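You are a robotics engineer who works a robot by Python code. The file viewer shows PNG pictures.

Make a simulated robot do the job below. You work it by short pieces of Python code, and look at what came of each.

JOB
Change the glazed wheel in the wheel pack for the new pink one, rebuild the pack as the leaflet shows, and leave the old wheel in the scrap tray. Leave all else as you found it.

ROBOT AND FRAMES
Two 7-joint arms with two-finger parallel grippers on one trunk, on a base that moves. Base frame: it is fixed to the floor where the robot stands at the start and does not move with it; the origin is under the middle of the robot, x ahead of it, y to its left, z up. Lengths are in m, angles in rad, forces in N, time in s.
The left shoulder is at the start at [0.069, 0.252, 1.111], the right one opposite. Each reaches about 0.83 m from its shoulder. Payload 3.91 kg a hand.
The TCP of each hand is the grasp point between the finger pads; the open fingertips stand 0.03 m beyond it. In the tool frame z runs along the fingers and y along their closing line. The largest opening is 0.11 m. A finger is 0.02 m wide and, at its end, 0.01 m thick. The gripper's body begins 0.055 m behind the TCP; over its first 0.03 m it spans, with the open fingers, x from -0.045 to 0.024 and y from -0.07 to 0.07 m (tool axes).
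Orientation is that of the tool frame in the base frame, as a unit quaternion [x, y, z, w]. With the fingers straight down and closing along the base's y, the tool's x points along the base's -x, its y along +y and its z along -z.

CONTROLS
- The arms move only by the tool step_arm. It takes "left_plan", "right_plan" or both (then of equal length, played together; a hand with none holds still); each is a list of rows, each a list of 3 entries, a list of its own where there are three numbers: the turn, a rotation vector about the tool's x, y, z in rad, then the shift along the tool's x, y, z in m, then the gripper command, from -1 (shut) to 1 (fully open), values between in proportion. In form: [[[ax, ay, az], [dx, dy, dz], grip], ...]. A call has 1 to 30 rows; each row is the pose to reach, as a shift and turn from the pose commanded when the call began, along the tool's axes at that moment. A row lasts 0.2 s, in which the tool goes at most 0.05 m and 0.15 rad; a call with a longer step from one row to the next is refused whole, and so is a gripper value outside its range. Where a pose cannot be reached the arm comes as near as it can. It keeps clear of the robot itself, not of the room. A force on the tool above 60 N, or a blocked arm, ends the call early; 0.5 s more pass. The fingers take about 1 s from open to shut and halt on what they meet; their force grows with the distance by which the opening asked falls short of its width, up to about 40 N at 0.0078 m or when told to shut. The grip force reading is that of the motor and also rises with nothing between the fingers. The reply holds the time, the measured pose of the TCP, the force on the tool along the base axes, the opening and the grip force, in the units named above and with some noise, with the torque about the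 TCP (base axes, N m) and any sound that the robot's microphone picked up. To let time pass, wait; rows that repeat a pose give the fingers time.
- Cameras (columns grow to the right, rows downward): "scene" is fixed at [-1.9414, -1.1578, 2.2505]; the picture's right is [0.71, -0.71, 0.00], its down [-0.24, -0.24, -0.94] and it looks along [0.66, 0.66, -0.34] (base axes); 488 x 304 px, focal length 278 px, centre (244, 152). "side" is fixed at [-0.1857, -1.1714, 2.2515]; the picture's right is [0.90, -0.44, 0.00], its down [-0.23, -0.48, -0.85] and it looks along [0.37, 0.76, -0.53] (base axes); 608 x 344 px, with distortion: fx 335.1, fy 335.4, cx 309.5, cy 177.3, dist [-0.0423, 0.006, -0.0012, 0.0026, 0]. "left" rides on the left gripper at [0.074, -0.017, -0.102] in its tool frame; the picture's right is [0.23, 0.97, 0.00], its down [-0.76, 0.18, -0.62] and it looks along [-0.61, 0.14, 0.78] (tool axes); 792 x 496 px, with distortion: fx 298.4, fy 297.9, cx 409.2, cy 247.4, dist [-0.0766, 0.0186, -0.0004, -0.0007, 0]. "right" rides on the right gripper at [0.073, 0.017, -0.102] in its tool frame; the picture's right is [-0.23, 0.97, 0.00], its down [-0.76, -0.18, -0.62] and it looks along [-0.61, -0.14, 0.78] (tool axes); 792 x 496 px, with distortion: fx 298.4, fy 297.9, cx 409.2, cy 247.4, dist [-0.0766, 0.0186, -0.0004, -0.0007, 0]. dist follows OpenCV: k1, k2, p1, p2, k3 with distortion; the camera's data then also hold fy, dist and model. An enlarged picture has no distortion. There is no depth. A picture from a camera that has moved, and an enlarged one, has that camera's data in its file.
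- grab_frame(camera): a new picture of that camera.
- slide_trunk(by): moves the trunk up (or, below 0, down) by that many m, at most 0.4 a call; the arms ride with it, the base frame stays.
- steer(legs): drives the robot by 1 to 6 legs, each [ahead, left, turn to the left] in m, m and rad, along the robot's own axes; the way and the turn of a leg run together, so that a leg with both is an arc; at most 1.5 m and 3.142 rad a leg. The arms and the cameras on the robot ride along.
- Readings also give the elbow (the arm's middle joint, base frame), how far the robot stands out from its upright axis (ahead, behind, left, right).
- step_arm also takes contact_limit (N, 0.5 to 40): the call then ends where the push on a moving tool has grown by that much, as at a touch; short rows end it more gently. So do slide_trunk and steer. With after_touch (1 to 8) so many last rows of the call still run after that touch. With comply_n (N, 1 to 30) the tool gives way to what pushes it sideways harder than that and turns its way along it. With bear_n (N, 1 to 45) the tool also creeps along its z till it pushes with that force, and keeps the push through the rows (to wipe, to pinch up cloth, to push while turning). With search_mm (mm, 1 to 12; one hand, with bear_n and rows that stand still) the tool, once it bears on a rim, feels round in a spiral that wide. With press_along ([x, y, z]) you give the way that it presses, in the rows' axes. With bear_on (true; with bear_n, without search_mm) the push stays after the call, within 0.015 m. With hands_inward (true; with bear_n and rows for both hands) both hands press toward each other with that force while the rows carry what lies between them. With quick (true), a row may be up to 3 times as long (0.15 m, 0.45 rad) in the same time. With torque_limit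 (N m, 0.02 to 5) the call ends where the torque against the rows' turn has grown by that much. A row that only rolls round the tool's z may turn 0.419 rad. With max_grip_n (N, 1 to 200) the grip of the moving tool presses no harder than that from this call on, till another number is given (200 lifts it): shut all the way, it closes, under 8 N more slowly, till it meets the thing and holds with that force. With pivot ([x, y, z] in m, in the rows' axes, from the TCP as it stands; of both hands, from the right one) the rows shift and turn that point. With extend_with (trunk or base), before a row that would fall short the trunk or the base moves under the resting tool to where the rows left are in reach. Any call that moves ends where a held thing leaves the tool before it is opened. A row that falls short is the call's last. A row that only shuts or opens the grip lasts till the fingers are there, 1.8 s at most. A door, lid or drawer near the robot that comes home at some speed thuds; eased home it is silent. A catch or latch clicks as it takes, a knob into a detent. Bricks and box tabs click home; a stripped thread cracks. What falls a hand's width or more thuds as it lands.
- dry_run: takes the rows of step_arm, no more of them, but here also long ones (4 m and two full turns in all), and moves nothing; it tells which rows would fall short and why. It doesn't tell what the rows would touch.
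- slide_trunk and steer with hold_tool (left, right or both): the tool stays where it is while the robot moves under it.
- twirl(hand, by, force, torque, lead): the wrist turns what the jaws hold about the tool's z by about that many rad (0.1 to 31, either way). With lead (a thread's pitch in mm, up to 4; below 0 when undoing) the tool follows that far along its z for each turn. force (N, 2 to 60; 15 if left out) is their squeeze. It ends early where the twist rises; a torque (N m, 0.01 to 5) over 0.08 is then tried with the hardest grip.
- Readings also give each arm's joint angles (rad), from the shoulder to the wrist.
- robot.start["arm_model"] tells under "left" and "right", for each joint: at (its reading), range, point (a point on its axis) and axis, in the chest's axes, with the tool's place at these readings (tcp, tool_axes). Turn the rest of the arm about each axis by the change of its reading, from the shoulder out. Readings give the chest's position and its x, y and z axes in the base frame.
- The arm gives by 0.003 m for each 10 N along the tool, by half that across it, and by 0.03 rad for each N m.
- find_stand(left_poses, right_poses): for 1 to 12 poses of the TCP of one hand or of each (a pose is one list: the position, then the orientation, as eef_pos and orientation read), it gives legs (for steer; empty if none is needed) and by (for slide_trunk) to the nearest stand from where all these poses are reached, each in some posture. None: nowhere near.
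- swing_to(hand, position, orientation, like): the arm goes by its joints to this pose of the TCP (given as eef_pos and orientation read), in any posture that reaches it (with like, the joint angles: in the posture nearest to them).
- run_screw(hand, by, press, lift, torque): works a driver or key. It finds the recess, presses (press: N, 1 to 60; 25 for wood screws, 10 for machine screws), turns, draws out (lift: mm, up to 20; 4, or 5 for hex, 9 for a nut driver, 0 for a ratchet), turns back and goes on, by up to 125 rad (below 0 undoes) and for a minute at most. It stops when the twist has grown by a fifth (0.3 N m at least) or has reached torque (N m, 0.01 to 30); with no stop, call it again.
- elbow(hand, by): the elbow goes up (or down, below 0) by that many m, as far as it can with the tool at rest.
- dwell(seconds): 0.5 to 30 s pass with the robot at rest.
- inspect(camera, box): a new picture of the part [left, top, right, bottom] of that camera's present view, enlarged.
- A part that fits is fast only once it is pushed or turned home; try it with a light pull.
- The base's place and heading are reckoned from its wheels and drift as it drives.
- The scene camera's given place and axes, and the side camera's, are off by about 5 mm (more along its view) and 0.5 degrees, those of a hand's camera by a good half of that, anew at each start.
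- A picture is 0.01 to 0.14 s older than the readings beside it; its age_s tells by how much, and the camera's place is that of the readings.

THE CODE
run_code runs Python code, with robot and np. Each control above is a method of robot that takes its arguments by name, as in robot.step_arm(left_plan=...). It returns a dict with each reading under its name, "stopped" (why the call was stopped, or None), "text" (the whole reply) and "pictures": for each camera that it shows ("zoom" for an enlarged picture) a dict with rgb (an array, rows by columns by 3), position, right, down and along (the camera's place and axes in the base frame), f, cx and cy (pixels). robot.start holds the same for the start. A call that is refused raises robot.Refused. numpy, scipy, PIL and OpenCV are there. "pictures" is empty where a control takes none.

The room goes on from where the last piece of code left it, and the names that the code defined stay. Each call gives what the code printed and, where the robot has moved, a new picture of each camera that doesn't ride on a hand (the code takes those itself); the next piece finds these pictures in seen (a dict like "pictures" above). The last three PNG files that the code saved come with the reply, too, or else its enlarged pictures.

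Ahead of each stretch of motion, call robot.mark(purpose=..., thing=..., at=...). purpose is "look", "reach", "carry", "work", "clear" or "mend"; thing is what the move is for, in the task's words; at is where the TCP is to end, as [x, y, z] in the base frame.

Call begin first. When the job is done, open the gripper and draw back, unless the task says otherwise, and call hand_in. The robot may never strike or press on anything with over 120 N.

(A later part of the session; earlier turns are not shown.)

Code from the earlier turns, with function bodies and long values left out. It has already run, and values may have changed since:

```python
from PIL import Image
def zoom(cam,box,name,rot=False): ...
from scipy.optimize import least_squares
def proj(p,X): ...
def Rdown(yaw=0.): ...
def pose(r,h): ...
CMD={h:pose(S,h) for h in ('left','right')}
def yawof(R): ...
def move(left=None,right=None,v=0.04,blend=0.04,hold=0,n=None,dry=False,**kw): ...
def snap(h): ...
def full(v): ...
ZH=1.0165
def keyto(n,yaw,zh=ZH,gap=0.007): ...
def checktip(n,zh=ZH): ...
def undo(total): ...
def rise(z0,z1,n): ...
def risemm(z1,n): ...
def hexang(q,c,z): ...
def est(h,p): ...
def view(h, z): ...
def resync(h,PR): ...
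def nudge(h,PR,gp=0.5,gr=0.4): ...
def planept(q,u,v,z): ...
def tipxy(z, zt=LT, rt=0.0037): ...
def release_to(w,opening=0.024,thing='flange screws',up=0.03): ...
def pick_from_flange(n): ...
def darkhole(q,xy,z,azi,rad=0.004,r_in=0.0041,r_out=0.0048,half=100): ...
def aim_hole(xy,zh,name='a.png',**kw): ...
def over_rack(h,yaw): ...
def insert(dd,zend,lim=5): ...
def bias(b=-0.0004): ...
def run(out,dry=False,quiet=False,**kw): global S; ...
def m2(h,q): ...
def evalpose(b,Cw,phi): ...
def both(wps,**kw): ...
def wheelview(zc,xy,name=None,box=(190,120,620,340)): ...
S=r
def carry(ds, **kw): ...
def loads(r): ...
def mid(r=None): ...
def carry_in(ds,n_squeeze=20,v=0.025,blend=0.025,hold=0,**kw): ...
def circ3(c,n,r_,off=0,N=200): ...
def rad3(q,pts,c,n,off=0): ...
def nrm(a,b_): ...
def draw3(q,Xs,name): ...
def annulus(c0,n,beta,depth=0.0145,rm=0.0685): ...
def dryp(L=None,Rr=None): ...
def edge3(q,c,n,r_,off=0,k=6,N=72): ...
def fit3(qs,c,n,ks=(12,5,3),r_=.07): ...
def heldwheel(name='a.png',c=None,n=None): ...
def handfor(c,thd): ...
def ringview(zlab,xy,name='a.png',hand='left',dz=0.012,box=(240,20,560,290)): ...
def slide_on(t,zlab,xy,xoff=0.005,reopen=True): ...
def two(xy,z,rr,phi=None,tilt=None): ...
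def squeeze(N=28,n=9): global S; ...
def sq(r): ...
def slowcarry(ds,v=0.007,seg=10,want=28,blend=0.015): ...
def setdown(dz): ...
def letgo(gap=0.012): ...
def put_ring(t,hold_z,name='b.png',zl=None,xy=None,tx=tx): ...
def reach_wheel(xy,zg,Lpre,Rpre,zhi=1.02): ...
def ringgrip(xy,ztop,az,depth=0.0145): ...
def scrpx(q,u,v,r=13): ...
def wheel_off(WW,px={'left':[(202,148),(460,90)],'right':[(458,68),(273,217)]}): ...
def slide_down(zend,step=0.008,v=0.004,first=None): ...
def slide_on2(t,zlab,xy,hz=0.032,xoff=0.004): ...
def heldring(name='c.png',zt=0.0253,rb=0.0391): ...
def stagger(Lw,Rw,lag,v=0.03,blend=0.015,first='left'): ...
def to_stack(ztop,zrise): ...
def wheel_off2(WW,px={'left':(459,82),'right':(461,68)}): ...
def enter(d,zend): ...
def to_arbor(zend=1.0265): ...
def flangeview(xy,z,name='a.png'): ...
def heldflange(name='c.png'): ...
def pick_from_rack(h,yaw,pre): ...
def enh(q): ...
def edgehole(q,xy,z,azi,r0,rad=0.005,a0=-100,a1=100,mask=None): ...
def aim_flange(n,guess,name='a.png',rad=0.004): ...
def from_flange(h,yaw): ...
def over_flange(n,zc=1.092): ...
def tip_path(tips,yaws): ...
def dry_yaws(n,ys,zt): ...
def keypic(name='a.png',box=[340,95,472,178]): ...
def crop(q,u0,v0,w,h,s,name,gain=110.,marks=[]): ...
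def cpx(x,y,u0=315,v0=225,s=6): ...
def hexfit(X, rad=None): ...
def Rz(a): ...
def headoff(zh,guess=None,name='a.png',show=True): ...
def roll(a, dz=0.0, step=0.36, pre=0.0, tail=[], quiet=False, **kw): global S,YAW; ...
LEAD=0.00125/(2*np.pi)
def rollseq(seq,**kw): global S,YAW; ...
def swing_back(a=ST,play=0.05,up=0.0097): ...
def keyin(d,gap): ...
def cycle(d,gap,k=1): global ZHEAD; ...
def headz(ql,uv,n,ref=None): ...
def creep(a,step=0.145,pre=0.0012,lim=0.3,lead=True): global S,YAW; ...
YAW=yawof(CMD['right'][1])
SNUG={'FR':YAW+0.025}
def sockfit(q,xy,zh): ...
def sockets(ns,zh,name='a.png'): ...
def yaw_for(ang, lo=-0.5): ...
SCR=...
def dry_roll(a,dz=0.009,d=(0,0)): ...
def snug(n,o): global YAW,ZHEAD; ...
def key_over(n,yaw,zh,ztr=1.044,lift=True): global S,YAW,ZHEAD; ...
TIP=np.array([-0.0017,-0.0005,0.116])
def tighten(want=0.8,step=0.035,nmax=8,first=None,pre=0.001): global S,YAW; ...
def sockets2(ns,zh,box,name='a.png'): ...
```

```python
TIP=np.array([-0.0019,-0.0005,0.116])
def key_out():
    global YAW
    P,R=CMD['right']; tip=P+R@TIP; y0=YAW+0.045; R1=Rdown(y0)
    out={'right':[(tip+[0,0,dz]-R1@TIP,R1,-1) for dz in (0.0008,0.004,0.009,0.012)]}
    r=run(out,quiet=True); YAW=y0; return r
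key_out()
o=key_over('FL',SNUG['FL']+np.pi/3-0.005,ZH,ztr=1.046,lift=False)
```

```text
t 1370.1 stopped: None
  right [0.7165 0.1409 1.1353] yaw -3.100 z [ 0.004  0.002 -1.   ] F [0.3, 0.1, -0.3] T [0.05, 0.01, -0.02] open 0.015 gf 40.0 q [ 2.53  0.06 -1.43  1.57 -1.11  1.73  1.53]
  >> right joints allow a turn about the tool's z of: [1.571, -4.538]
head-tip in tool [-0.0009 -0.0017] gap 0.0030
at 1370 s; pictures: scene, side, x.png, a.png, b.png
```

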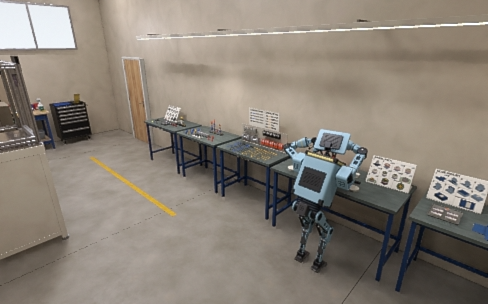

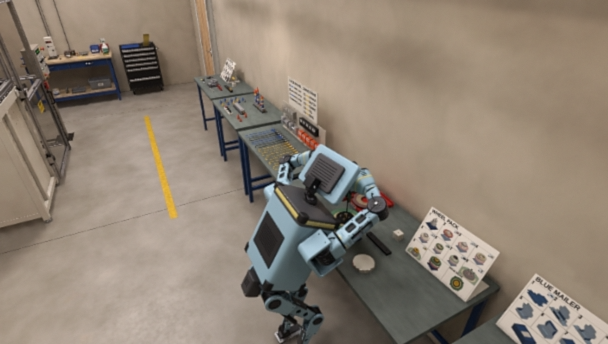

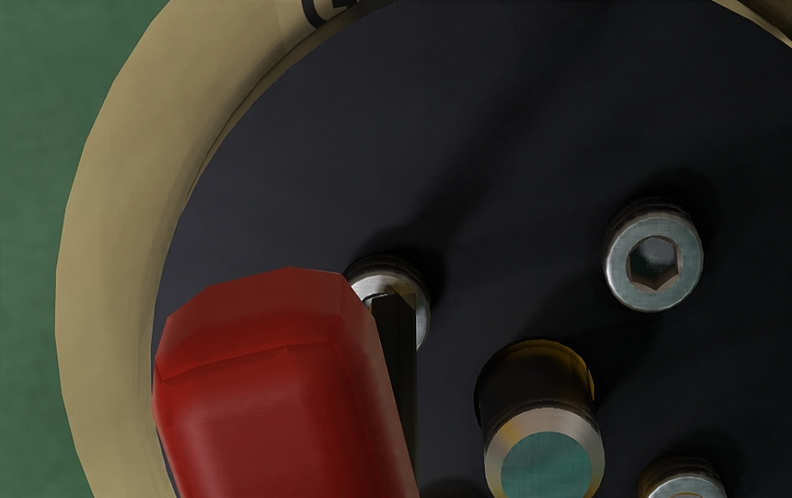

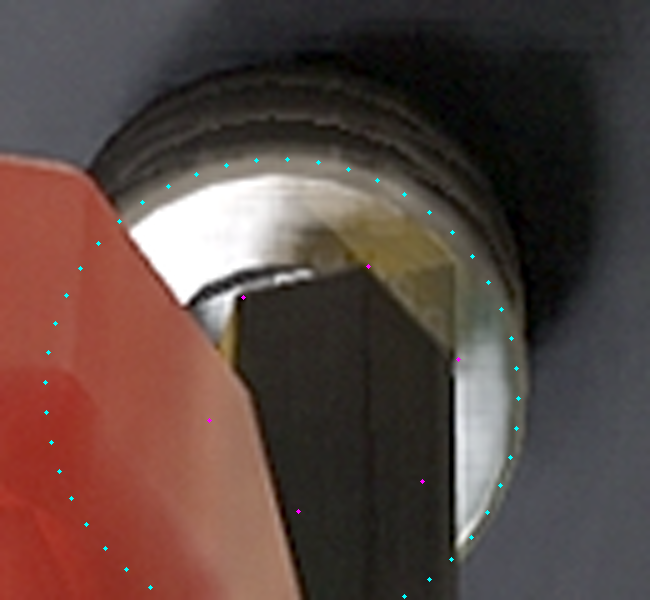

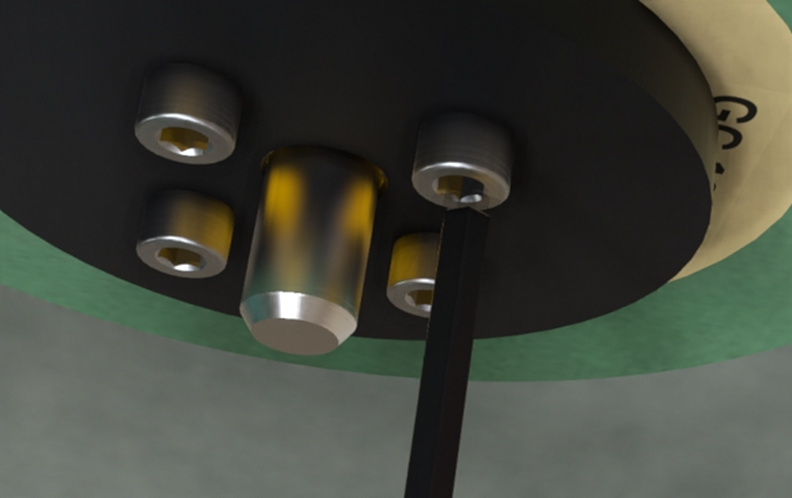

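```python
def final(o):
    if not keyin(*o): print('not in'); return False
    r=tighten(want=0.50,first=0.48,step=0.07,nmax=2,pre=0.0008); return not r['stopped'] and r['right_torque'][2]>0.4
ok=final(o)
if ok:
    key_out(); o=key_over('NL',SNUG['NL']+2*np.pi/3-0.005,ZH,ztr=1.030,lift=False)
```

```text
in: depth 0.0056 F [0.0, -0.7, 2.4] T [-0.05, 0.01, 0.0] False
yaw -3.581 lag 0.027 F [1.0, -0.1, 6.1] T [-0.13, 0.0, 0.44] open 0.015 40.0 None []
yaw -3.651 lag 0.020 F [2.4, 1.1, 5.1] T [-0.09, 0.0, 0.46] open 0.015 40.3 None []
t 1378.8 stopped: None
  right [0.6781 0.143  1.1372] yaw -2.199 z [ 0.004  0.002 -1.   ] F [-0.7, 0.7, -1.4] T [0.01, -0.03, 0.0] open 0.015 gf 40.0 q [ 2.5   0.05 -1.34  1.67 -1.12  1.75  0.77]
  >> right joints allow a turn about the tool's z of: [2.443, -3.84]
head-tip in tool [-0.0005 -0.0011] gap 0.0043
at 1379 s; pictures: scene, side, x.png, a.png, b.png
```

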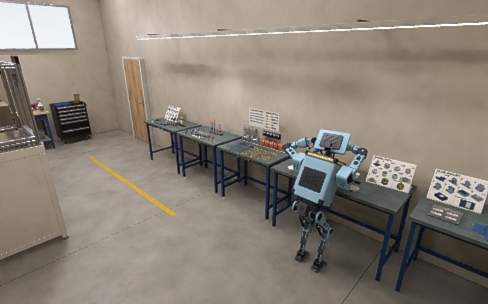

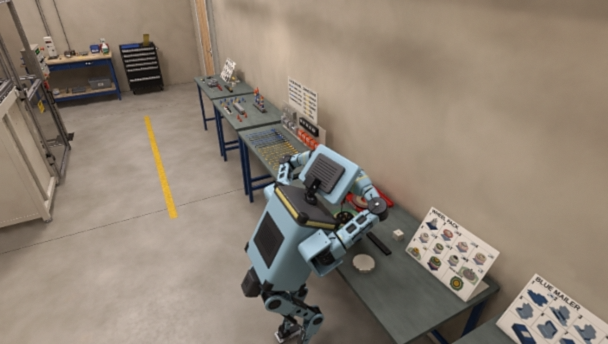

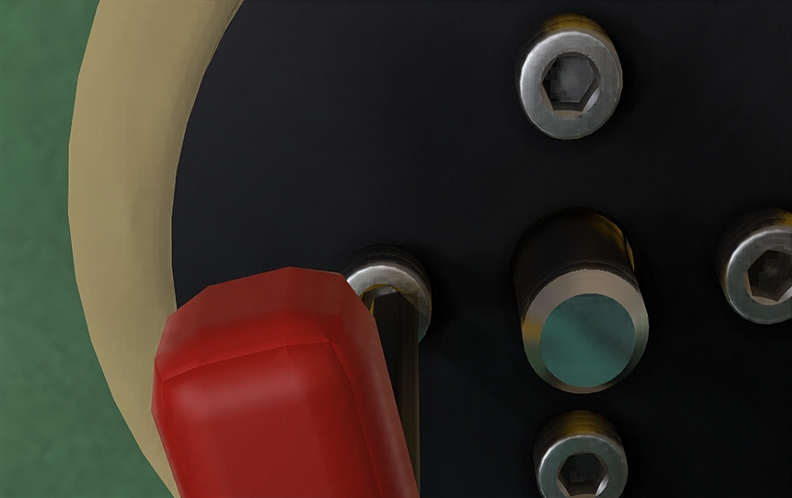

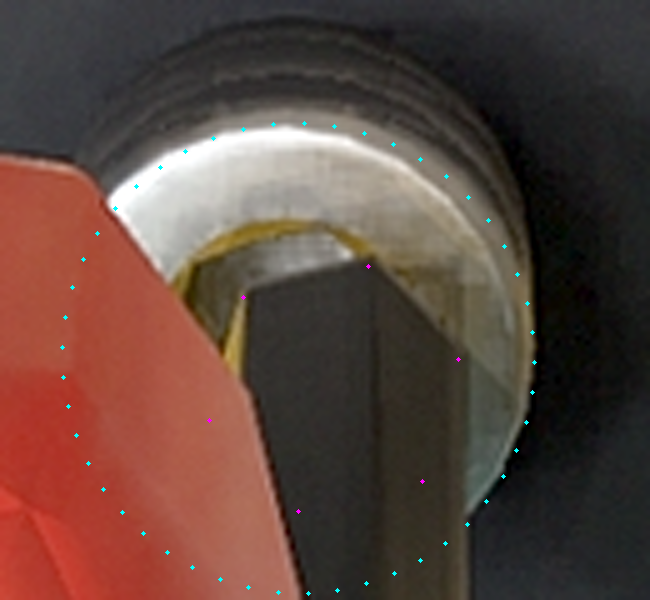

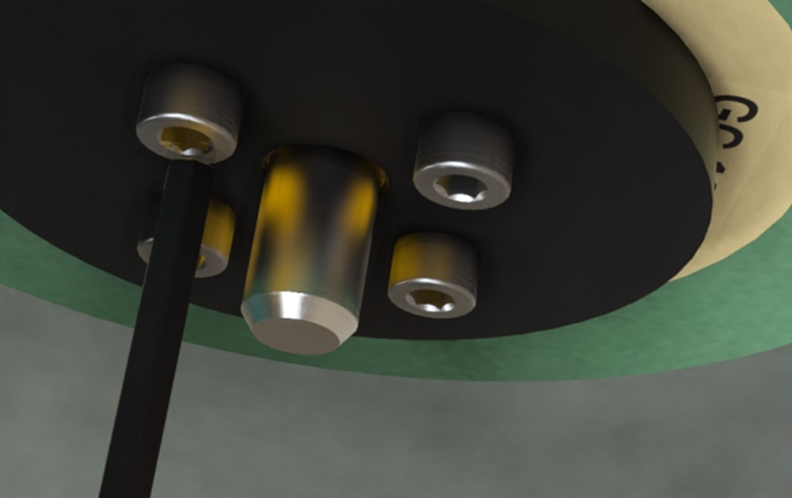

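```python
TIP=np.array([-0.0018,-0.0003,0.116]); o=(o[0]+[0.0001,-0.0002],o[1])
def final(o):
    if not keyin(*o): print('not in'); return False
    r=tighten(want=0.45,first=0.52,step=0.07,nmax=2,pre=0.0008); return not r['stopped'] and r['right_torque'][2]>0.38
ok=final(o)
if ok:
    key_out(); o=key_over('FR',SNUG['FR']+0.02,ZH,ztr=1.046,lift=False)
```

```text
in: depth 0.0057 F [1.6, 0.3, 0.5] T [0.0, -0.02, 0.01] True
yaw -2.724 lag 0.010 F [-0.1, 1.2, 1.8] T [0.2, -0.03, 0.17] open 0.015 40.7 None []
yaw -2.794 lag 0.008 F [0.3, 1.4, 2.4] T [0.11, -0.08, 0.24] open 0.015 40.5 None []
at 1385 s; pictures: scene, side
```

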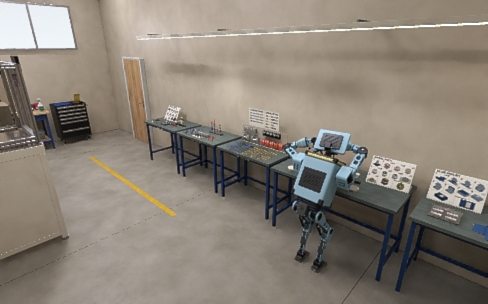

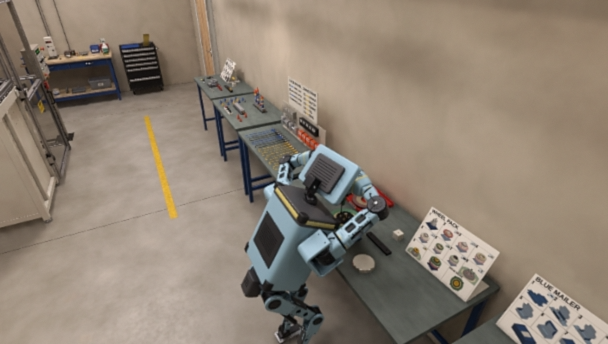

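```python
r=tighten(want=0.48,step=0.07,nmax=7,pre=0.0004)
zoom('left',[330,215,425,280],'b.png');
```

```text
yaw -2.864 lag 0.009 F [0.3, 3.1, 3.3] T [0.03, 0.03, 0.3] open 0.015 40.2 None []
yaw -2.934 lag 0.013 F [0.8, 2.3, 1.5] T [0.05, -0.09, 0.28] open 0.015 39.8 None []
yaw -3.004 lag 0.012 F [0.8, 1.3, 2.0] T [0.1, -0.1, 0.34] open 0.015 39.7 None []
yaw -3.074 lag 0.016 F [0.6, 0.1, 3.4] T [0.04, -0.03, 0.4] open 0.015 39.9 None []
yaw -3.144 lag 0.020 F [0.6, 3.6, 5.2] T [0.05, 0.03, 0.43] open 0.015 39.9 None []
yaw -3.214 lag 0.020 F [0.4, 2.6, 2.5] T [0.04, -0.07, 0.48] open 0.015 40.1 None []
at 1389 s; pictures: scene, side, b.png
```

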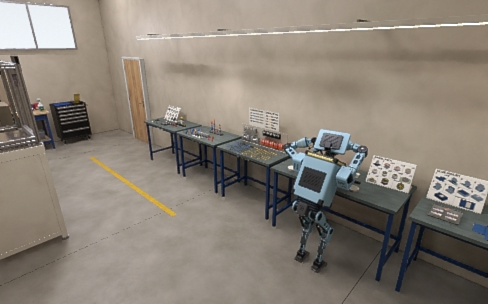

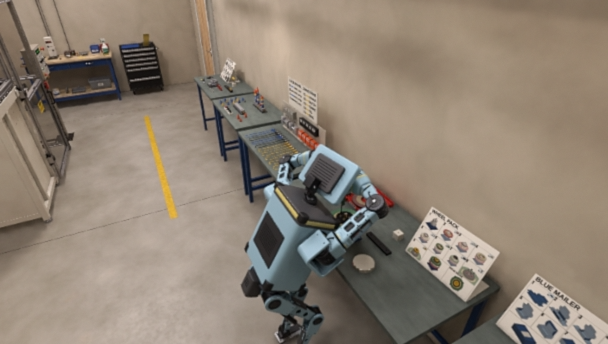

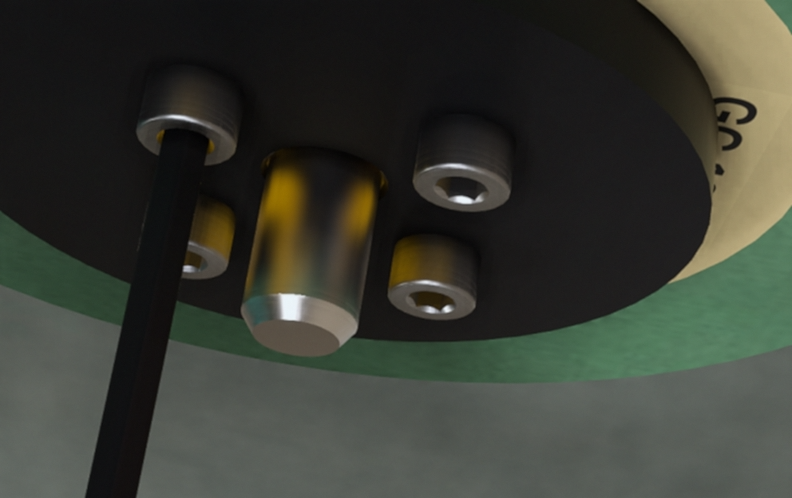

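```python
from scipy.optimize import nnls
NAMES=['FR','FL','NL','NR']   # in order round the flange
def Cmat(cs,g,rho): return cs*np.eye(4)+g*np.array([[1+rho*np.cos((i-j)*np.pi/2) for j in range(4)] for i in range(4)])
def solveT(th,C):
    L=np.linalg.cholesky(C); return nnls(L.T,np.linalg.solve(L,th))[0]
def turn_to(th,i,T,C):
    from scipy.optimize import brentq
    th=th.copy()
    def f(x): th[i]=x; return solveT(th,C)[i]-T
    th[i]=brentq(f,-1,40); return th
OBS=[('NR',[(0.03,0.32),(0.065,0.31),(0.10,0.34),(0.135,0.37),(0.17,0.43),(0.24,0.45),(0.31,0.50),(0.38,0.53),(0.45,0.54),(0.515,0.55)]),
     ('FL',[(0.41,0.44),(0.485,0.46)]),
     ('NL',[(0.47,0.17),(0.54,0.24),(0.61,0.30),(0.675,0.28),(0.745,0.34),(0.81,0.40),(0.88,0.43),(0.95,0.48)])]
def simulate(p,OBS,verbose=False):
    C=Cmat(abs(p[0]),abs(p[1]),p[2]); th=np.full(4,-5.); res=[]
    for n in ('FR','NL','FL','NR'): th=turn_to(th,NAMES.index(n),p[3],C)
    if verbose: print('after snug',th.round(2),solveT(th,C).round(2))
    for n,pts in OBS:
        i=NAMES.index(n); b=th[i]
        for a,T in pts: th[i]=b+a; res.append(solveT(th,C)[i]-T)
        if verbose: print(n,th.round(2),solveT(th,C).round(2),np.round(res[-len(pts):],2))
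    return np.array(res),th,C
def fit(OBS):
    s=least_squares(lambda p:np.r_[simulate(p,OBS)[0],(p[2]-0.55)*0.08,(p[3]-0.32)*1.0],[0.7,1.0,0.55,0.32],bounds=([0.01,0.01,0,0.1],[10,20,1,0.6])); print(s.x.round(3),'rms %.3f'%np.sqrt(np.mean(s.fun**2))); return s.x
p=fit(OBS); res,th,C=simulate(p,OBS,True); print('for 0.5 each',(C@np.full(4,0.5)).round(2))
```

```text
[1.003 1.078 0.253 0.303] rms 0.019
after snug [0.71 1.03 0.87 1.05] [0.   0.29 0.1  0.3 ]
NR [0.71 1.03 0.87 1.57] [0.   0.24 0.   0.58] [-0.    0.03  0.02  0.01 -0.03 -0.01 -0.03 -0.02  0.01  0.03]
FL [0.71 1.52 0.87 1.57] [0.   0.47 0.   0.51] [-0.    0.01]
NL [0.71 1.52 1.82 1.57] [0.   0.31 0.48 0.34] [ 0.01 -0.02 -0.03  0.03  0.01 -0.01  0.   -0.  ]
for 0.5 each [2.66 2.66 2.66 2.66]
at 1389 s; pictures: none, as the robot has not moved
```

```python
import itertools
def runseq(th,seq,C,peak,final):
    th=th.copy(); tgt=C@np.full(4,final); log=[]
    for n in seq:
        i=NAMES.index(n); t2=turn_to(th,i,peak,C); x=max(th[i],min(t2[i],tgt[i])); log.append((n,round(x-th[i],2))); th[i]=x; log[-1]+=(round(solveT(th,C)[i],2),)
    return solveT(th,C),log
for peak in (0.6,0.7,0.85,1.0):
    for L in (4,5,6,7):
        best=None
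        for seq in itertools.product(NAMES,repeat=L-1):
            seq=('NL',)+seq if False else seq
            s=('NL',)+tuple(seq)
            if any(a==b for a,b in zip(s[:-1],s[1:])): continue
            for final_ in (0.45,0.5):
                T,log=runseq(th,s,C,peak,final_)
                if best is None or T.min()>best[0]+1e-3: best=(T.min(),T.round(2),log)
        print(peak,L,best[1],[(a,float(b),float(c)) for a,b,c in best[2]])
```

```text
0.6 4 [0.55 0.42 0.32 0.35] [('NL', 0.2, 0.6), ('NR', 0.54, 0.6), ('FL', 0.69, 0.6), ('FR', 1.68, 0.55)]
0.6 5 [0.43 0.34 0.41 0.52] [('NL', 0.2, 0.6), ('FL', 0.6, 0.6), ('NL', 0.21, 0.6), ('FR', 1.56, 0.6), ('NR', 0.82, 0.52)]
0.6 6 [0.45 0.44 0.45 0.45] [('NL', 0.2, 0.6), ('FR', 1.35, 0.6), ('FL', 0.85, 0.6), ('NR', 0.82, 0.59), ('FR', 0.33, 0.46), ('NL', 0.37, 0.45)]
0.6 7 [0.45 0.45 0.45 0.45] [('NL', 0.2, 0.6), ('FR', 1.35, 0.6), ('FL', 0.85, 0.6), ('NR', 0.82, 0.59), ('FR', 0.33, 0.46), ('FL', 0.02, 0.52), ('NL', 0.37, 0.45)]
0.7 4 [0.46 0.49 0.33 0.47] [('NL', 0.36, 0.7), ('NR', 0.78, 0.7), ('FR', 1.68, 0.62), ('FL', 0.88, 0.49)]
0.7 5 [0.46 0.43 0.46 0.45] [('NL', 0.36, 0.7), ('FL', 0.85, 0.7), ('FR', 1.68, 0.62), ('NL', 0.21, 0.6), ('NR', 0.82, 0.45)]
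0.7 6 [0.49 0.49 0.5  0.5 ] [('NL', 0.36, 0.7), ('FR', 1.52, 0.7), ('FL', 1.12, 0.7), ('FR', 0.41, 0.7), ('NL', 0.47, 0.67), ('NR', 1.09, 0.5)]
0.7 7 [0.5 0.5 0.5 0.5] [('NL', 0.36, 0.7), ('FR', 1.52, 0.7), ('FL', 1.12, 0.7), ('NR', 1.09, 0.68), ('FR', 0.43, 0.52), ('FL', 0.02, 0.6), ('NL', 0.47, 0.5)]
0.85 4 [0.45 0.45 0.45 0.45] [('NL', 0.57, 0.83), ('FR', 1.68, 0.76), ('FL', 0.88, 0.47), ('NR', 0.82, 0.45)]
0.85 5 [0.5 0.5 0.5 0.5] [('NL', 0.6, 0.85), ('FL', 1.14, 0.81), ('FR', 1.95, 0.68), ('NL', 0.23, 0.66), ('NR', 1.09, 0.5)]
0.85 6 [0.5 0.5 0.5 0.5] [('NL', 0.6, 0.85), ('FR', 1.88, 0.85), ('FL', 1.14, 0.58), ('FR', 0.06, 0.68), ('NL', 0.23, 0.66), ('NR', 1.09, 0.5)]
0.85 7 [0.5 0.5 0.5 0.5] [('NL', 0.6, 0.85), ('FR', 1.88, 0.85), ('FL', 1.14, 0.58), ('FR', 0.06, 0.68), ('FL', 0.0, 0.57), ('NL', 0.23, 0.66), ('NR', 1.09, 0.5)]
1.0 4 [0.5 0.5 0.5 0.5] [('NL', 0.83, 0.99), ('FR', 1.95, 0.84), ('FL', 1.14, 0.52), ('NR', 1.09, 0.5)]
1.0 5 [0.5 0.5 0.5 0.5] [('NL', 0.83, 0.99), ('FR', 1.95, 0.84), ('FL', 1.14, 0.52), ('FR', 0.0, 0.66), ('NR', 1.09, 0.5)]
1.0 6 [0.5 0.5 0.5 0.5] [('NL', 0.83, 0.99), ('FR', 1.95, 0.84), ('FL', 1.14, 0.52), ('FR', 0.0, 0.66), ('FL', 0.0, 0.52), ('NR', 1.09, 0.5)]
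1.0 7 [0.5 0.5 0.5 0.5] [('NL', 0.83, 0.99), ('FR', 1.95, 0.84), ('FL', 1.14, 0.52), ('FR', 0.0, 0.66), ('FL', 0.0, 0.52), ('FR', 0.0, 0.66), ('NR', 1.09, 0.5)]
at 1389 s; pictures: none, as the robot has not moved
```

```python
r=tighten(want=0.58,first=0.14,step=0.07,nmax=2,pre=0.0)
SOCK={'NL':YAW+0.045,'FL':-3.651+0.045,'NR':-4.564+0.046,'FR':SNUG['FR']+0.01}
YNL=YAW
key_out(); o=key_over('FR',SOCK['FR'],ZH,ztr=1.046,lift=False)
```

```text
yaw -3.354 lag 0.024 F [1.5, 0.7, 3.3] T [-0.03, -0.05, 0.56] open 0.015 40.6 None []
yaw -3.424 lag 0.024 F [0.8, 0.4, 3.3] T [0.0, 0.03, 0.62] open 0.0151 40.0 None []
t 1394.6 stopped: None
  right [0.7149 0.1077 1.1383] yaw -1.634 z [ 0.003  0.003 -1.   ] F [-0.3, -0.6, -0.3] T [0.0, 0.01, -0.01] open 0.015 gf 40.4 q [ 2.48  0.16 -1.37  1.66 -1.14  1.78  0.09]
  >> right joints allow a turn about the tool's z of: [3.142, -3.142]
head-tip in tool [-0.0003 -0.0009] gap 0.0056
at 1395 s; pictures: scene, side, x.png, a.png, b.png
```

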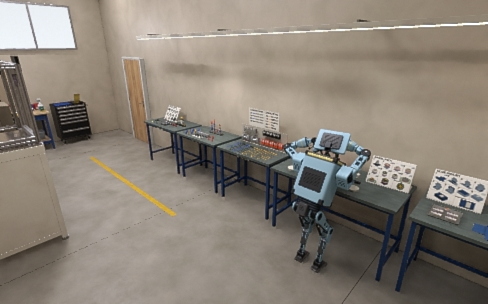

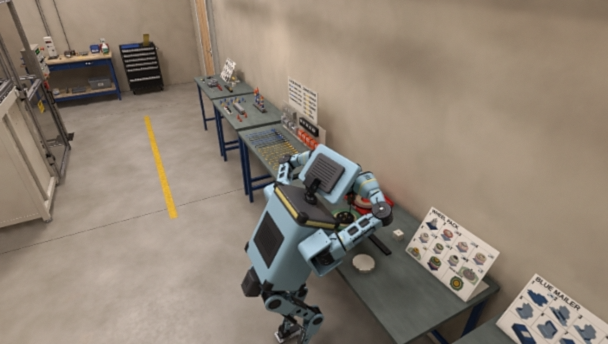

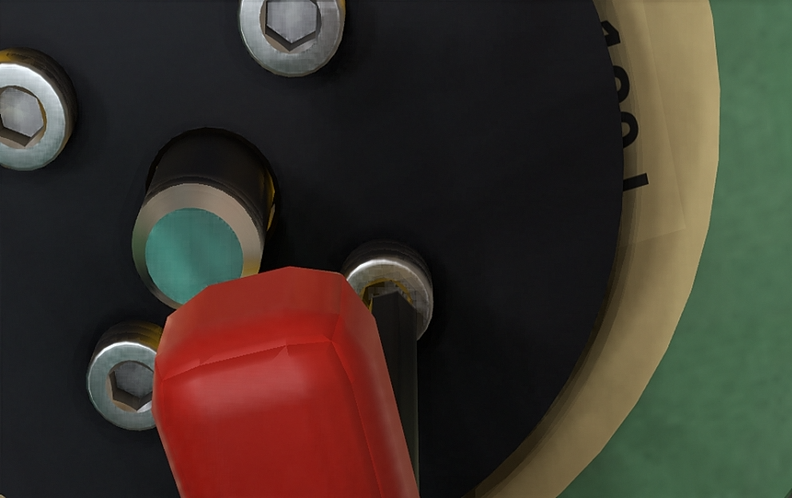

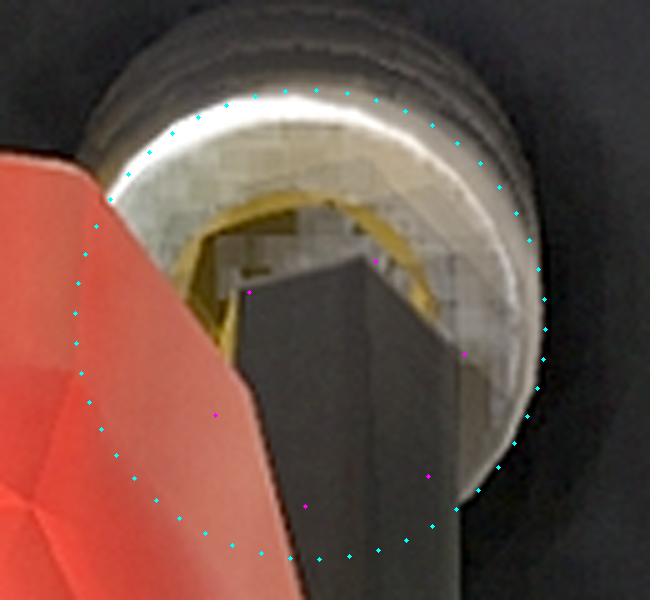

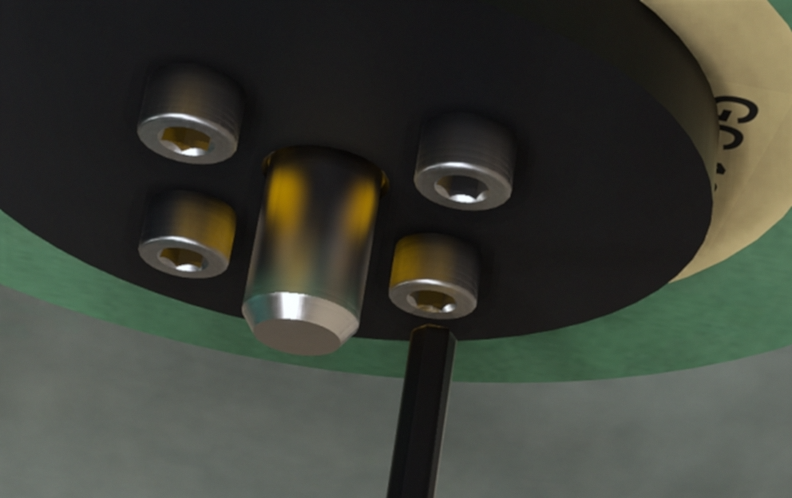

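```python
TIP=np.array([-0.0017,-0.0006,0.116]); o=(o[0]+[0.0001,0.0003],o[1])
LOG=[]
def draw_up(n,want=0.6,first=0.5,nmax=5):
    global S,YAW
    T=np.r_[TIP[:2],0]; y0=YAW; x=first; pts=[]
    for i in range(nmax):
        P,R=CMD['right']; k=int(np.ceil(x/0.1)); z0=0.0008 if i==0 else 0
        rows=[[[0,0,x*(j+1)/k],(T-Rz(x*(j+1)/k)@T+[0,0,z0+LEAD*x*(j+1)/k]).tolist(),-1] for j in range(k)]
        r=robot.step_arm(right_plan=rows,torque_limit=0.8); S=r
        if r['stopped']: print(r['stopped']); ym=yawof(pose(r,'right')[1]); YAW=ym+2*np.pi*np.round((YAW-ym)/(2*np.pi)); CMD['right']=pose(r,'right'); break
        CMD['right']=(P+R@(T-Rz(x)@T+[0,0,z0+LEAD*x]),R@Rz(x)); YAW-=x; Tz=r['right_torque'][2]; pts.append((round(y0-YAW-0.05,3),Tz))
        print(n,'turned %.2f'%(y0-YAW),'F',r['right_force'],'T',r['right_torque'],'open',r['right_opening'],[l for l in r['text'].split('\n') if not l.startswith(('t:','left_','right_','trunk travel','robot x','stands out','chest ','left j','right j'))])
        if Tz>want-0.04: break
        x=float(np.clip((want-Tz)/0.62,0.07,0.7))
    SOCK[n]=YAW+0.045; LOG.append((n,pts)); return pts
if keyin(*o): pts=draw_up('FR',0.6,first=0.7)
```

```text
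in: depth 0.0001 F [1.1, 0.2, 1.0] T [0.0, -0.06, -0.03] True
at 1396 s; pictures: scene, side
```

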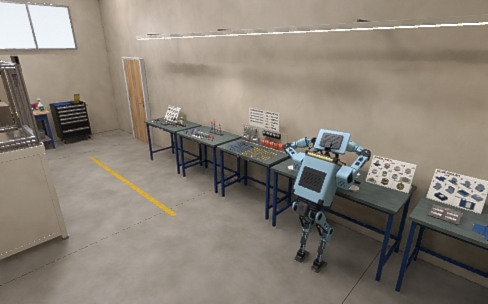

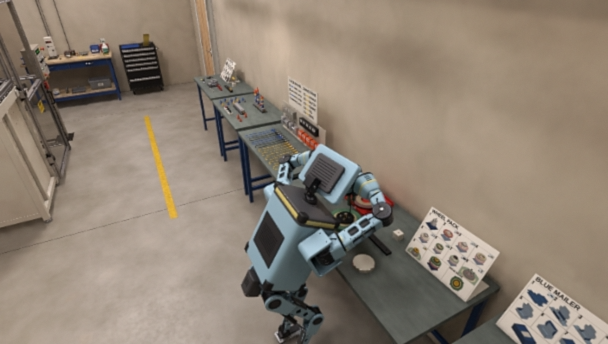

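```python
d,gap,qt=headoff(ZH); zoom('left',[330,215,425,280],'b.png'); print(pose(S,'right')[0]+pose(S,'right')[1]@TIP, CMD['right'][0]+CMD['right'][1]@TIP)
```

```text
head-tip in tool [ 0.0005 -0.0009] gap -0.0003
[0.715  0.1059 1.0164] [0.7128 0.1064 1.0164]
at 1396 s; pictures: x.png, a.png, b.png
```

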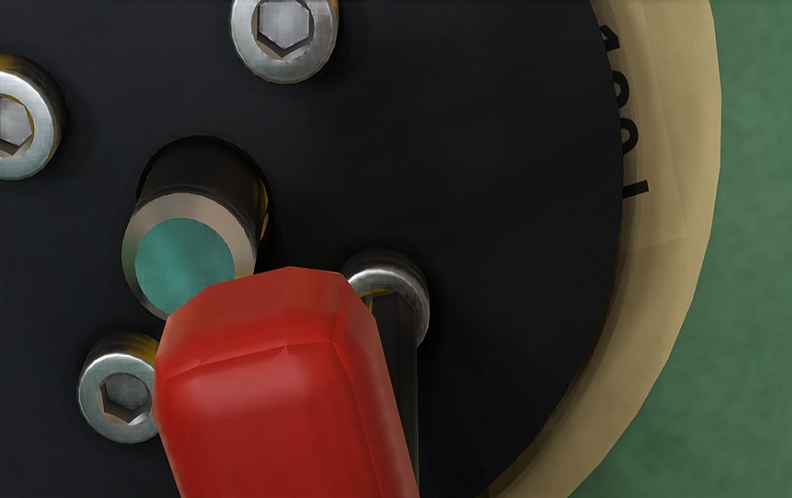

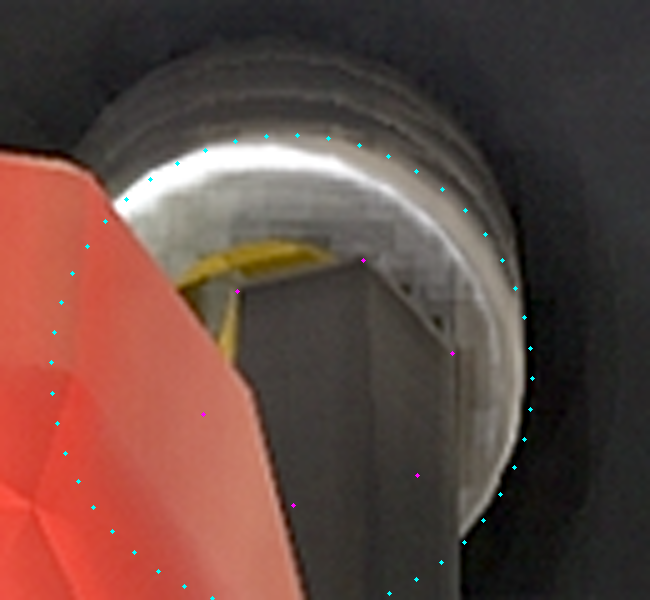

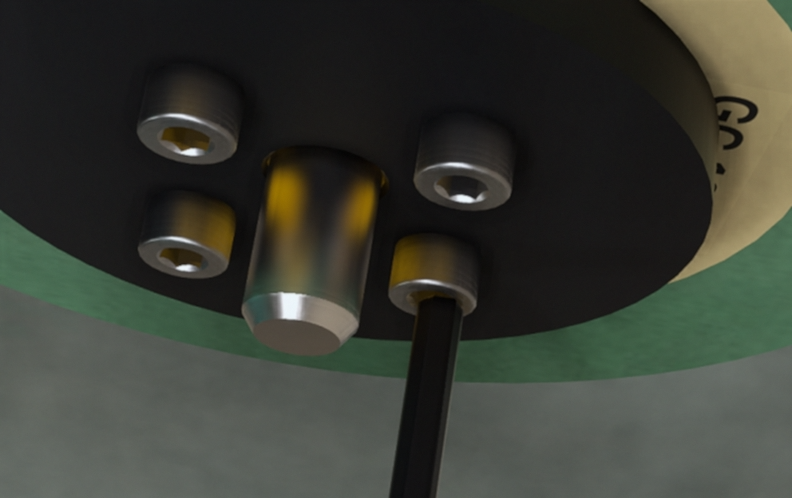

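```python
P,R=CMD['right']; P1=P+R@np.array([0.0004,-0.0012,0])
r=move(right=[(P1+[0,0,0.0007],R,-1),(P1+[0,0,-0.007],R,-1)],v=0.002,blend=0.0003,contact_limit=5,quiet=True)
Pm,Rm=pose(r,'right'); depth=ZH-(Pm+Rm@TIP)[2]; print('depth',depth,r['right_force'],r['right_torque'])
if depth>0.003: pts=draw_up('FR',0.6,first=0.7)
else: headoff(ZH); zoom('left',[330,215,425,280],'b.png')
```

```text
depth 0.0039039929613562396 [-0.1, 0.1, 1.2] [-0.05, -0.09, -0.03]
FR turned 0.70 F [1.1, -1.7, 2.5] T [-0.14, -0.1, 0.2] open 0.015 []
FR turned 1.35 F [1.7, 1.4, 3.4] T [-0.02, -0.05, 0.62] open 0.0151 []
at 1402 s; pictures: scene, side
```

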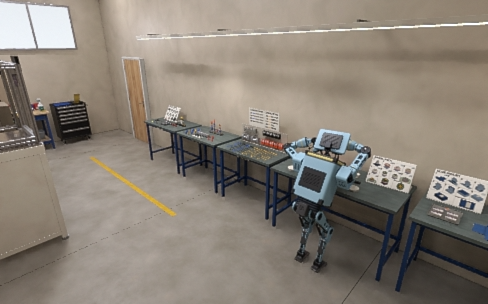

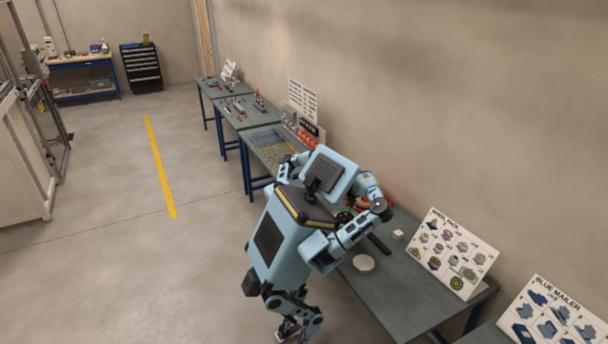

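```python
def enter_key(o):
    if keyin(*o): return True
    d,gap,qt=headoff(ZH)
    if np.linalg.norm(d)>0.003: return False
    P,R=CMD['right']; P1=P+R@np.array([d[0]-0.0002,d[1]*1.2,0])
    r=move(right=[(P1+[0,0,0.0007],R,-1),(P1+[0,0,-0.007],R,-1)],v=0.002,blend=0.0003,contact_limit=5,quiet=True)
    Pm,Rm=pose(r,'right'); depth=ZH-(Pm+Rm@TIP)[2]; print('depth',depth); return depth>0.003
def near_yaw(y,want): return y+np.pi/3*np.round((want-y)/(np.pi/3))
def visit(n,wantyaw,ztr,want,first):
    key_out(); o=key_over(n,near_yaw(SOCK[n],wantyaw),ZH,ztr=ztr,lift=False)
    if o is None or np.linalg.norm(o[0])>0.0032 or not enter_key(o): print('not in'); return False
    draw_up(n,want,first=first); return not S['stopped']
ok=visit('FL',-2.5,1.030,0.6,0.85)
if ok: ok=visit('NR',-2.4,1.046,0.6,0.82)
zoom('left',[330,215,425,280],'b.png');
```

```text
t 1405.5 stopped: None
  right [0.7158 0.1441 1.1361] yaw -2.561 z [ 0.003  0.005 -1.   ] F [-1.1, -0.4, -0.6] T [-0.06, 0.02, 0.0] open 0.015 gf 39.6 q [ 2.57  0.07 -1.48  1.57 -1.08  1.68  0.97]
  >> right joints allow a turn about the tool's z of: [2.269, -4.014]
head-tip in tool [-0.0016 -0.0005] gap 0.0033
in: depth 0.0042 F [-0.5, 1.1, -4.1] T [0.1, 0.09, 0.03] True
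FL turned 0.85 F [1.6, 4.1, 0.2] T [0.1, 0.06, 0.58] open 0.0151 []
t 1413.8 stopped: None
  right [0.6792 0.1058 1.1376] yaw -2.420 z [ 0.002  0.001 -1.   ] F [0.3, 0.9, 0.3] T [0.01, -0.02, -0.03] open 0.015 gf 40.2 q [ 2.56  0.18 -1.41  1.78 -1.05  1.7   0.95]
  >> right joints allow a turn about the tool's z of: [1.745, -4.014]
head-tip in tool [-0.0002 -0.0009] gap 0.0050
in: depth 0.0020 F [0.2, 0.2, -3.2] T [-0.04, 0.04, -0.02] True
head-tip in tool [0.0005 0.0001] gap -0.0025
depth 0.0033033733449918667
NR turned 0.82 F [-1.2, 1.7, 0.4] T [0.1, 0.1, 0.6] open 0.0151 []
at 1420 s; pictures: scene, side, x.png, a.png, b.png
```

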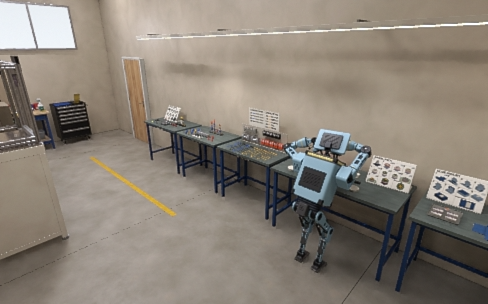

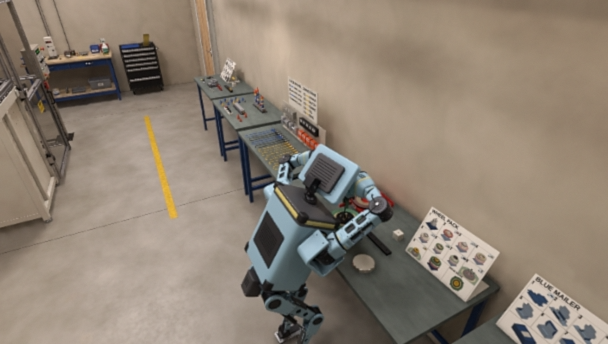

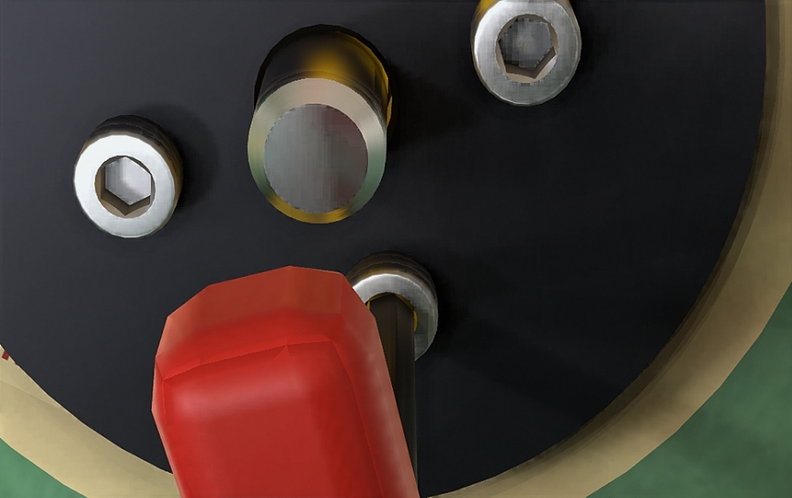

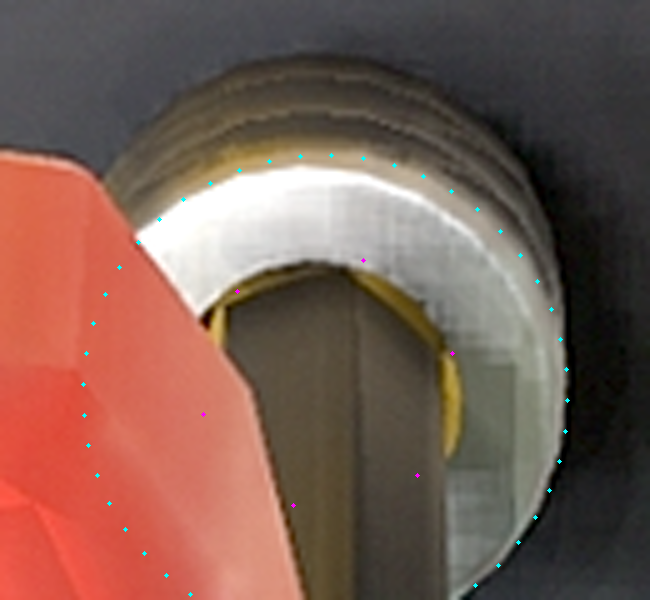

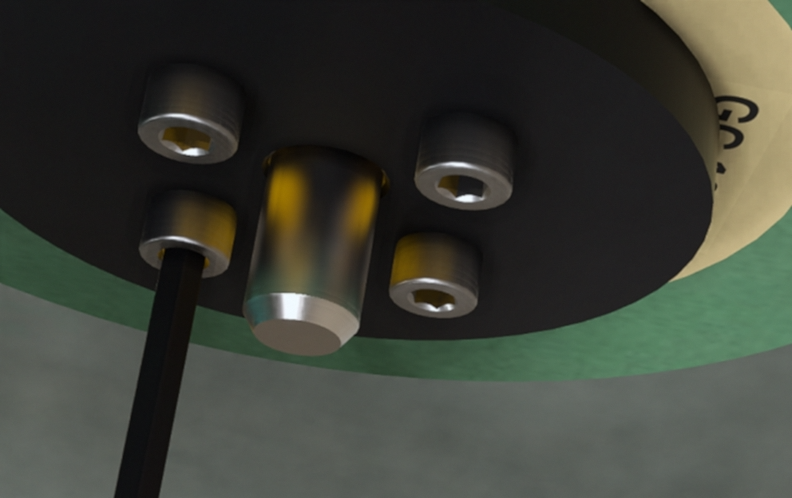

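```python
OBS2=OBS[:2]+[('NL',OBS[2][1]+[(1.085,0.56),(1.155,0.62)])]+LOG
p=fit(OBS2); res,th,C=simulate(p,OBS2,True)
for fin in (0.45,0.48):
    t2=th.copy()
    def f(x): t2=th.copy(); t2[2]+=x[0]; t2[0]+=x[1]; T=solveT(t2,C); return [T[2]-fin,T[0]-fin]
    x=least_squares(f,[0.3,0.3]).x; t2[2]+=x[0]; Ta=solveT(t2,C); t2[0]+=x[1]; print(fin,x.round(2),Ta.round(2),solveT(t2,C).round(2))
SK=sockets2(['NL','FR'],ZH,[310,70,470,180]); print({n:round(-0.5+(SOCK[n]+0.5)%(np.pi/3),3) for n in SOCK})
```

```text
[0.903 1.032 0.303 0.298] rms 0.018
after snug [0.67 0.97 0.82 0.98] [0.   0.3  0.09 0.3 ]
NR [0.67 0.97 0.82 1.49] [0.   0.25 0.   0.58] [-0.    0.03  0.02  0.01 -0.03 -0.01 -0.02 -0.01  0.01  0.03]
FL [0.67 1.46 0.82 1.49] [0.   0.49 0.   0.51] [0.01 0.03]
NL [0.67 1.46 1.97 1.49] [0.   0.27 0.62 0.29] [-0.   -0.02 -0.04  0.02  0.01 -0.01  0.01  0.    0.01 -0.  ]
FR [1.96 1.46 1.97 1.49] [0.61 0.06 0.62 0.08] [-0.01 -0.01]
FL [1.96 2.26 1.97 1.49] [0.43 0.58 0.44 0.08] [0.]
NR [1.96 2.26 1.97 2.26] [0.26 0.58 0.26 0.58] [-0.02]
0.45 [0.29 0.3 ] [0.26 0.51 0.45 0.52] [0.45 0.45 0.45 0.45]
0.48 [0.34 0.34] [0.26 0.5  0.48 0.51] [0.48 0.43 0.48 0.43]
NL [0.6765 0.1437] [0.0005 0.0007] corner angle 43.5 yaw 0.218 from the stop -0.129
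FR [0.7139 0.107 ] [0.0001 0.0002] corner angle 46.5 yaw 0.271 from the stop 0.422
{'NL': np.float64(-0.237), 'FL': np.float64(-0.222), 'NR': np.float64(-0.057), 'FR': 0.204}
at 1420 s; pictures: x.png, t.png, a.png
```

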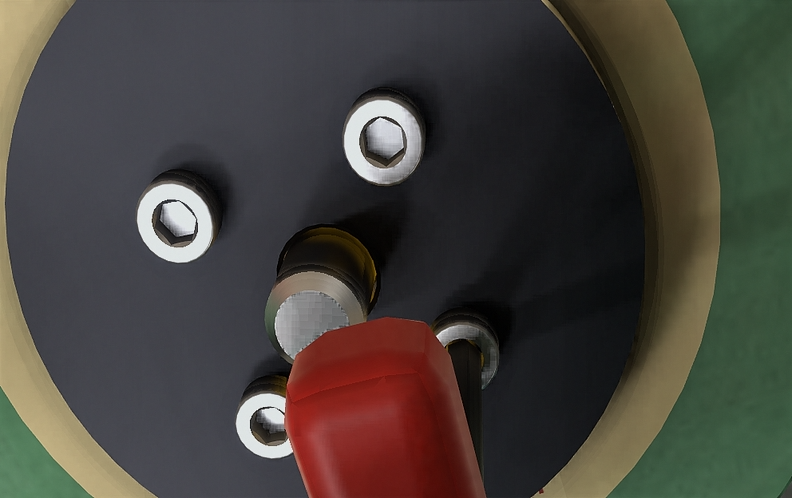

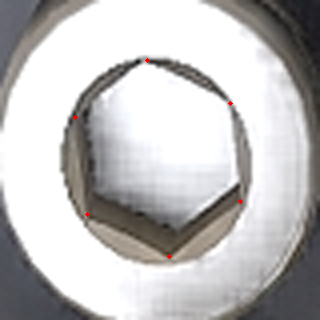

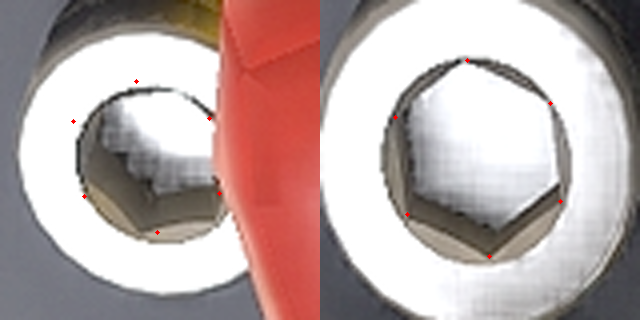

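```python
SOCK['NL']+=0.055; SOCK['FR']+=0.06
ok=visit('NL',-2.2,1.030,0.46,0.39)
if ok: ok=visit('FR',-1.3,1.046,0.46,0.39)
zoom('left',[330,215,425,280],'b.png');
```

```text
t 1423.6 stopped: None
  right [0.6798 0.1424 1.1358] yaw -2.277 z [ 0.001  0.007 -1.   ] F [-0.3, 0.2, -0.6] T [0.01, 0.01, -0.01] open 0.015 gf 39.9 q [ 2.53  0.07 -1.38  1.68 -1.09  1.71  0.83]
  >> right joints allow a turn about the tool's z of: [2.094, -3.84]
head-tip in tool [-0.0015 -0.0011] gap 0.0035
in: depth 0.0055 F [-0.2, 0.1, 1.6] T [0.01, -0.03, 0.01] False
NL turned 0.39 F [1.2, 0.7, 5.3] T [-0.04, -0.05, 0.43] open 0.015 []
t 1430.0 stopped: None
  right [0.7141 0.1077 1.1382] yaw -0.780 z [ 0.003  0.003 -1.   ] F [-0.5, 0.1, -0.5] T [0.0, 0.04, 0.0] open 0.015 gf 40.1 q [ 2.52  0.16 -1.41  1.67 -1.1   1.74 -0.78]
  >> right joints allow a turn about the tool's z of: [4.014, -2.269]
head-tip in tool [ 0.0011 -0.0015] gap 0.0058
in: depth 0.0044 F [0.3, -0.5, 1.4] T [0.0, -0.01, -0.05] True
FR turned 0.39 F [2.1, 0.7, 3.6] T [0.07, -0.04, 0.44] open 0.015 []
at 1433 s; pictures: scene, side, x.png, a.png, b.png
```

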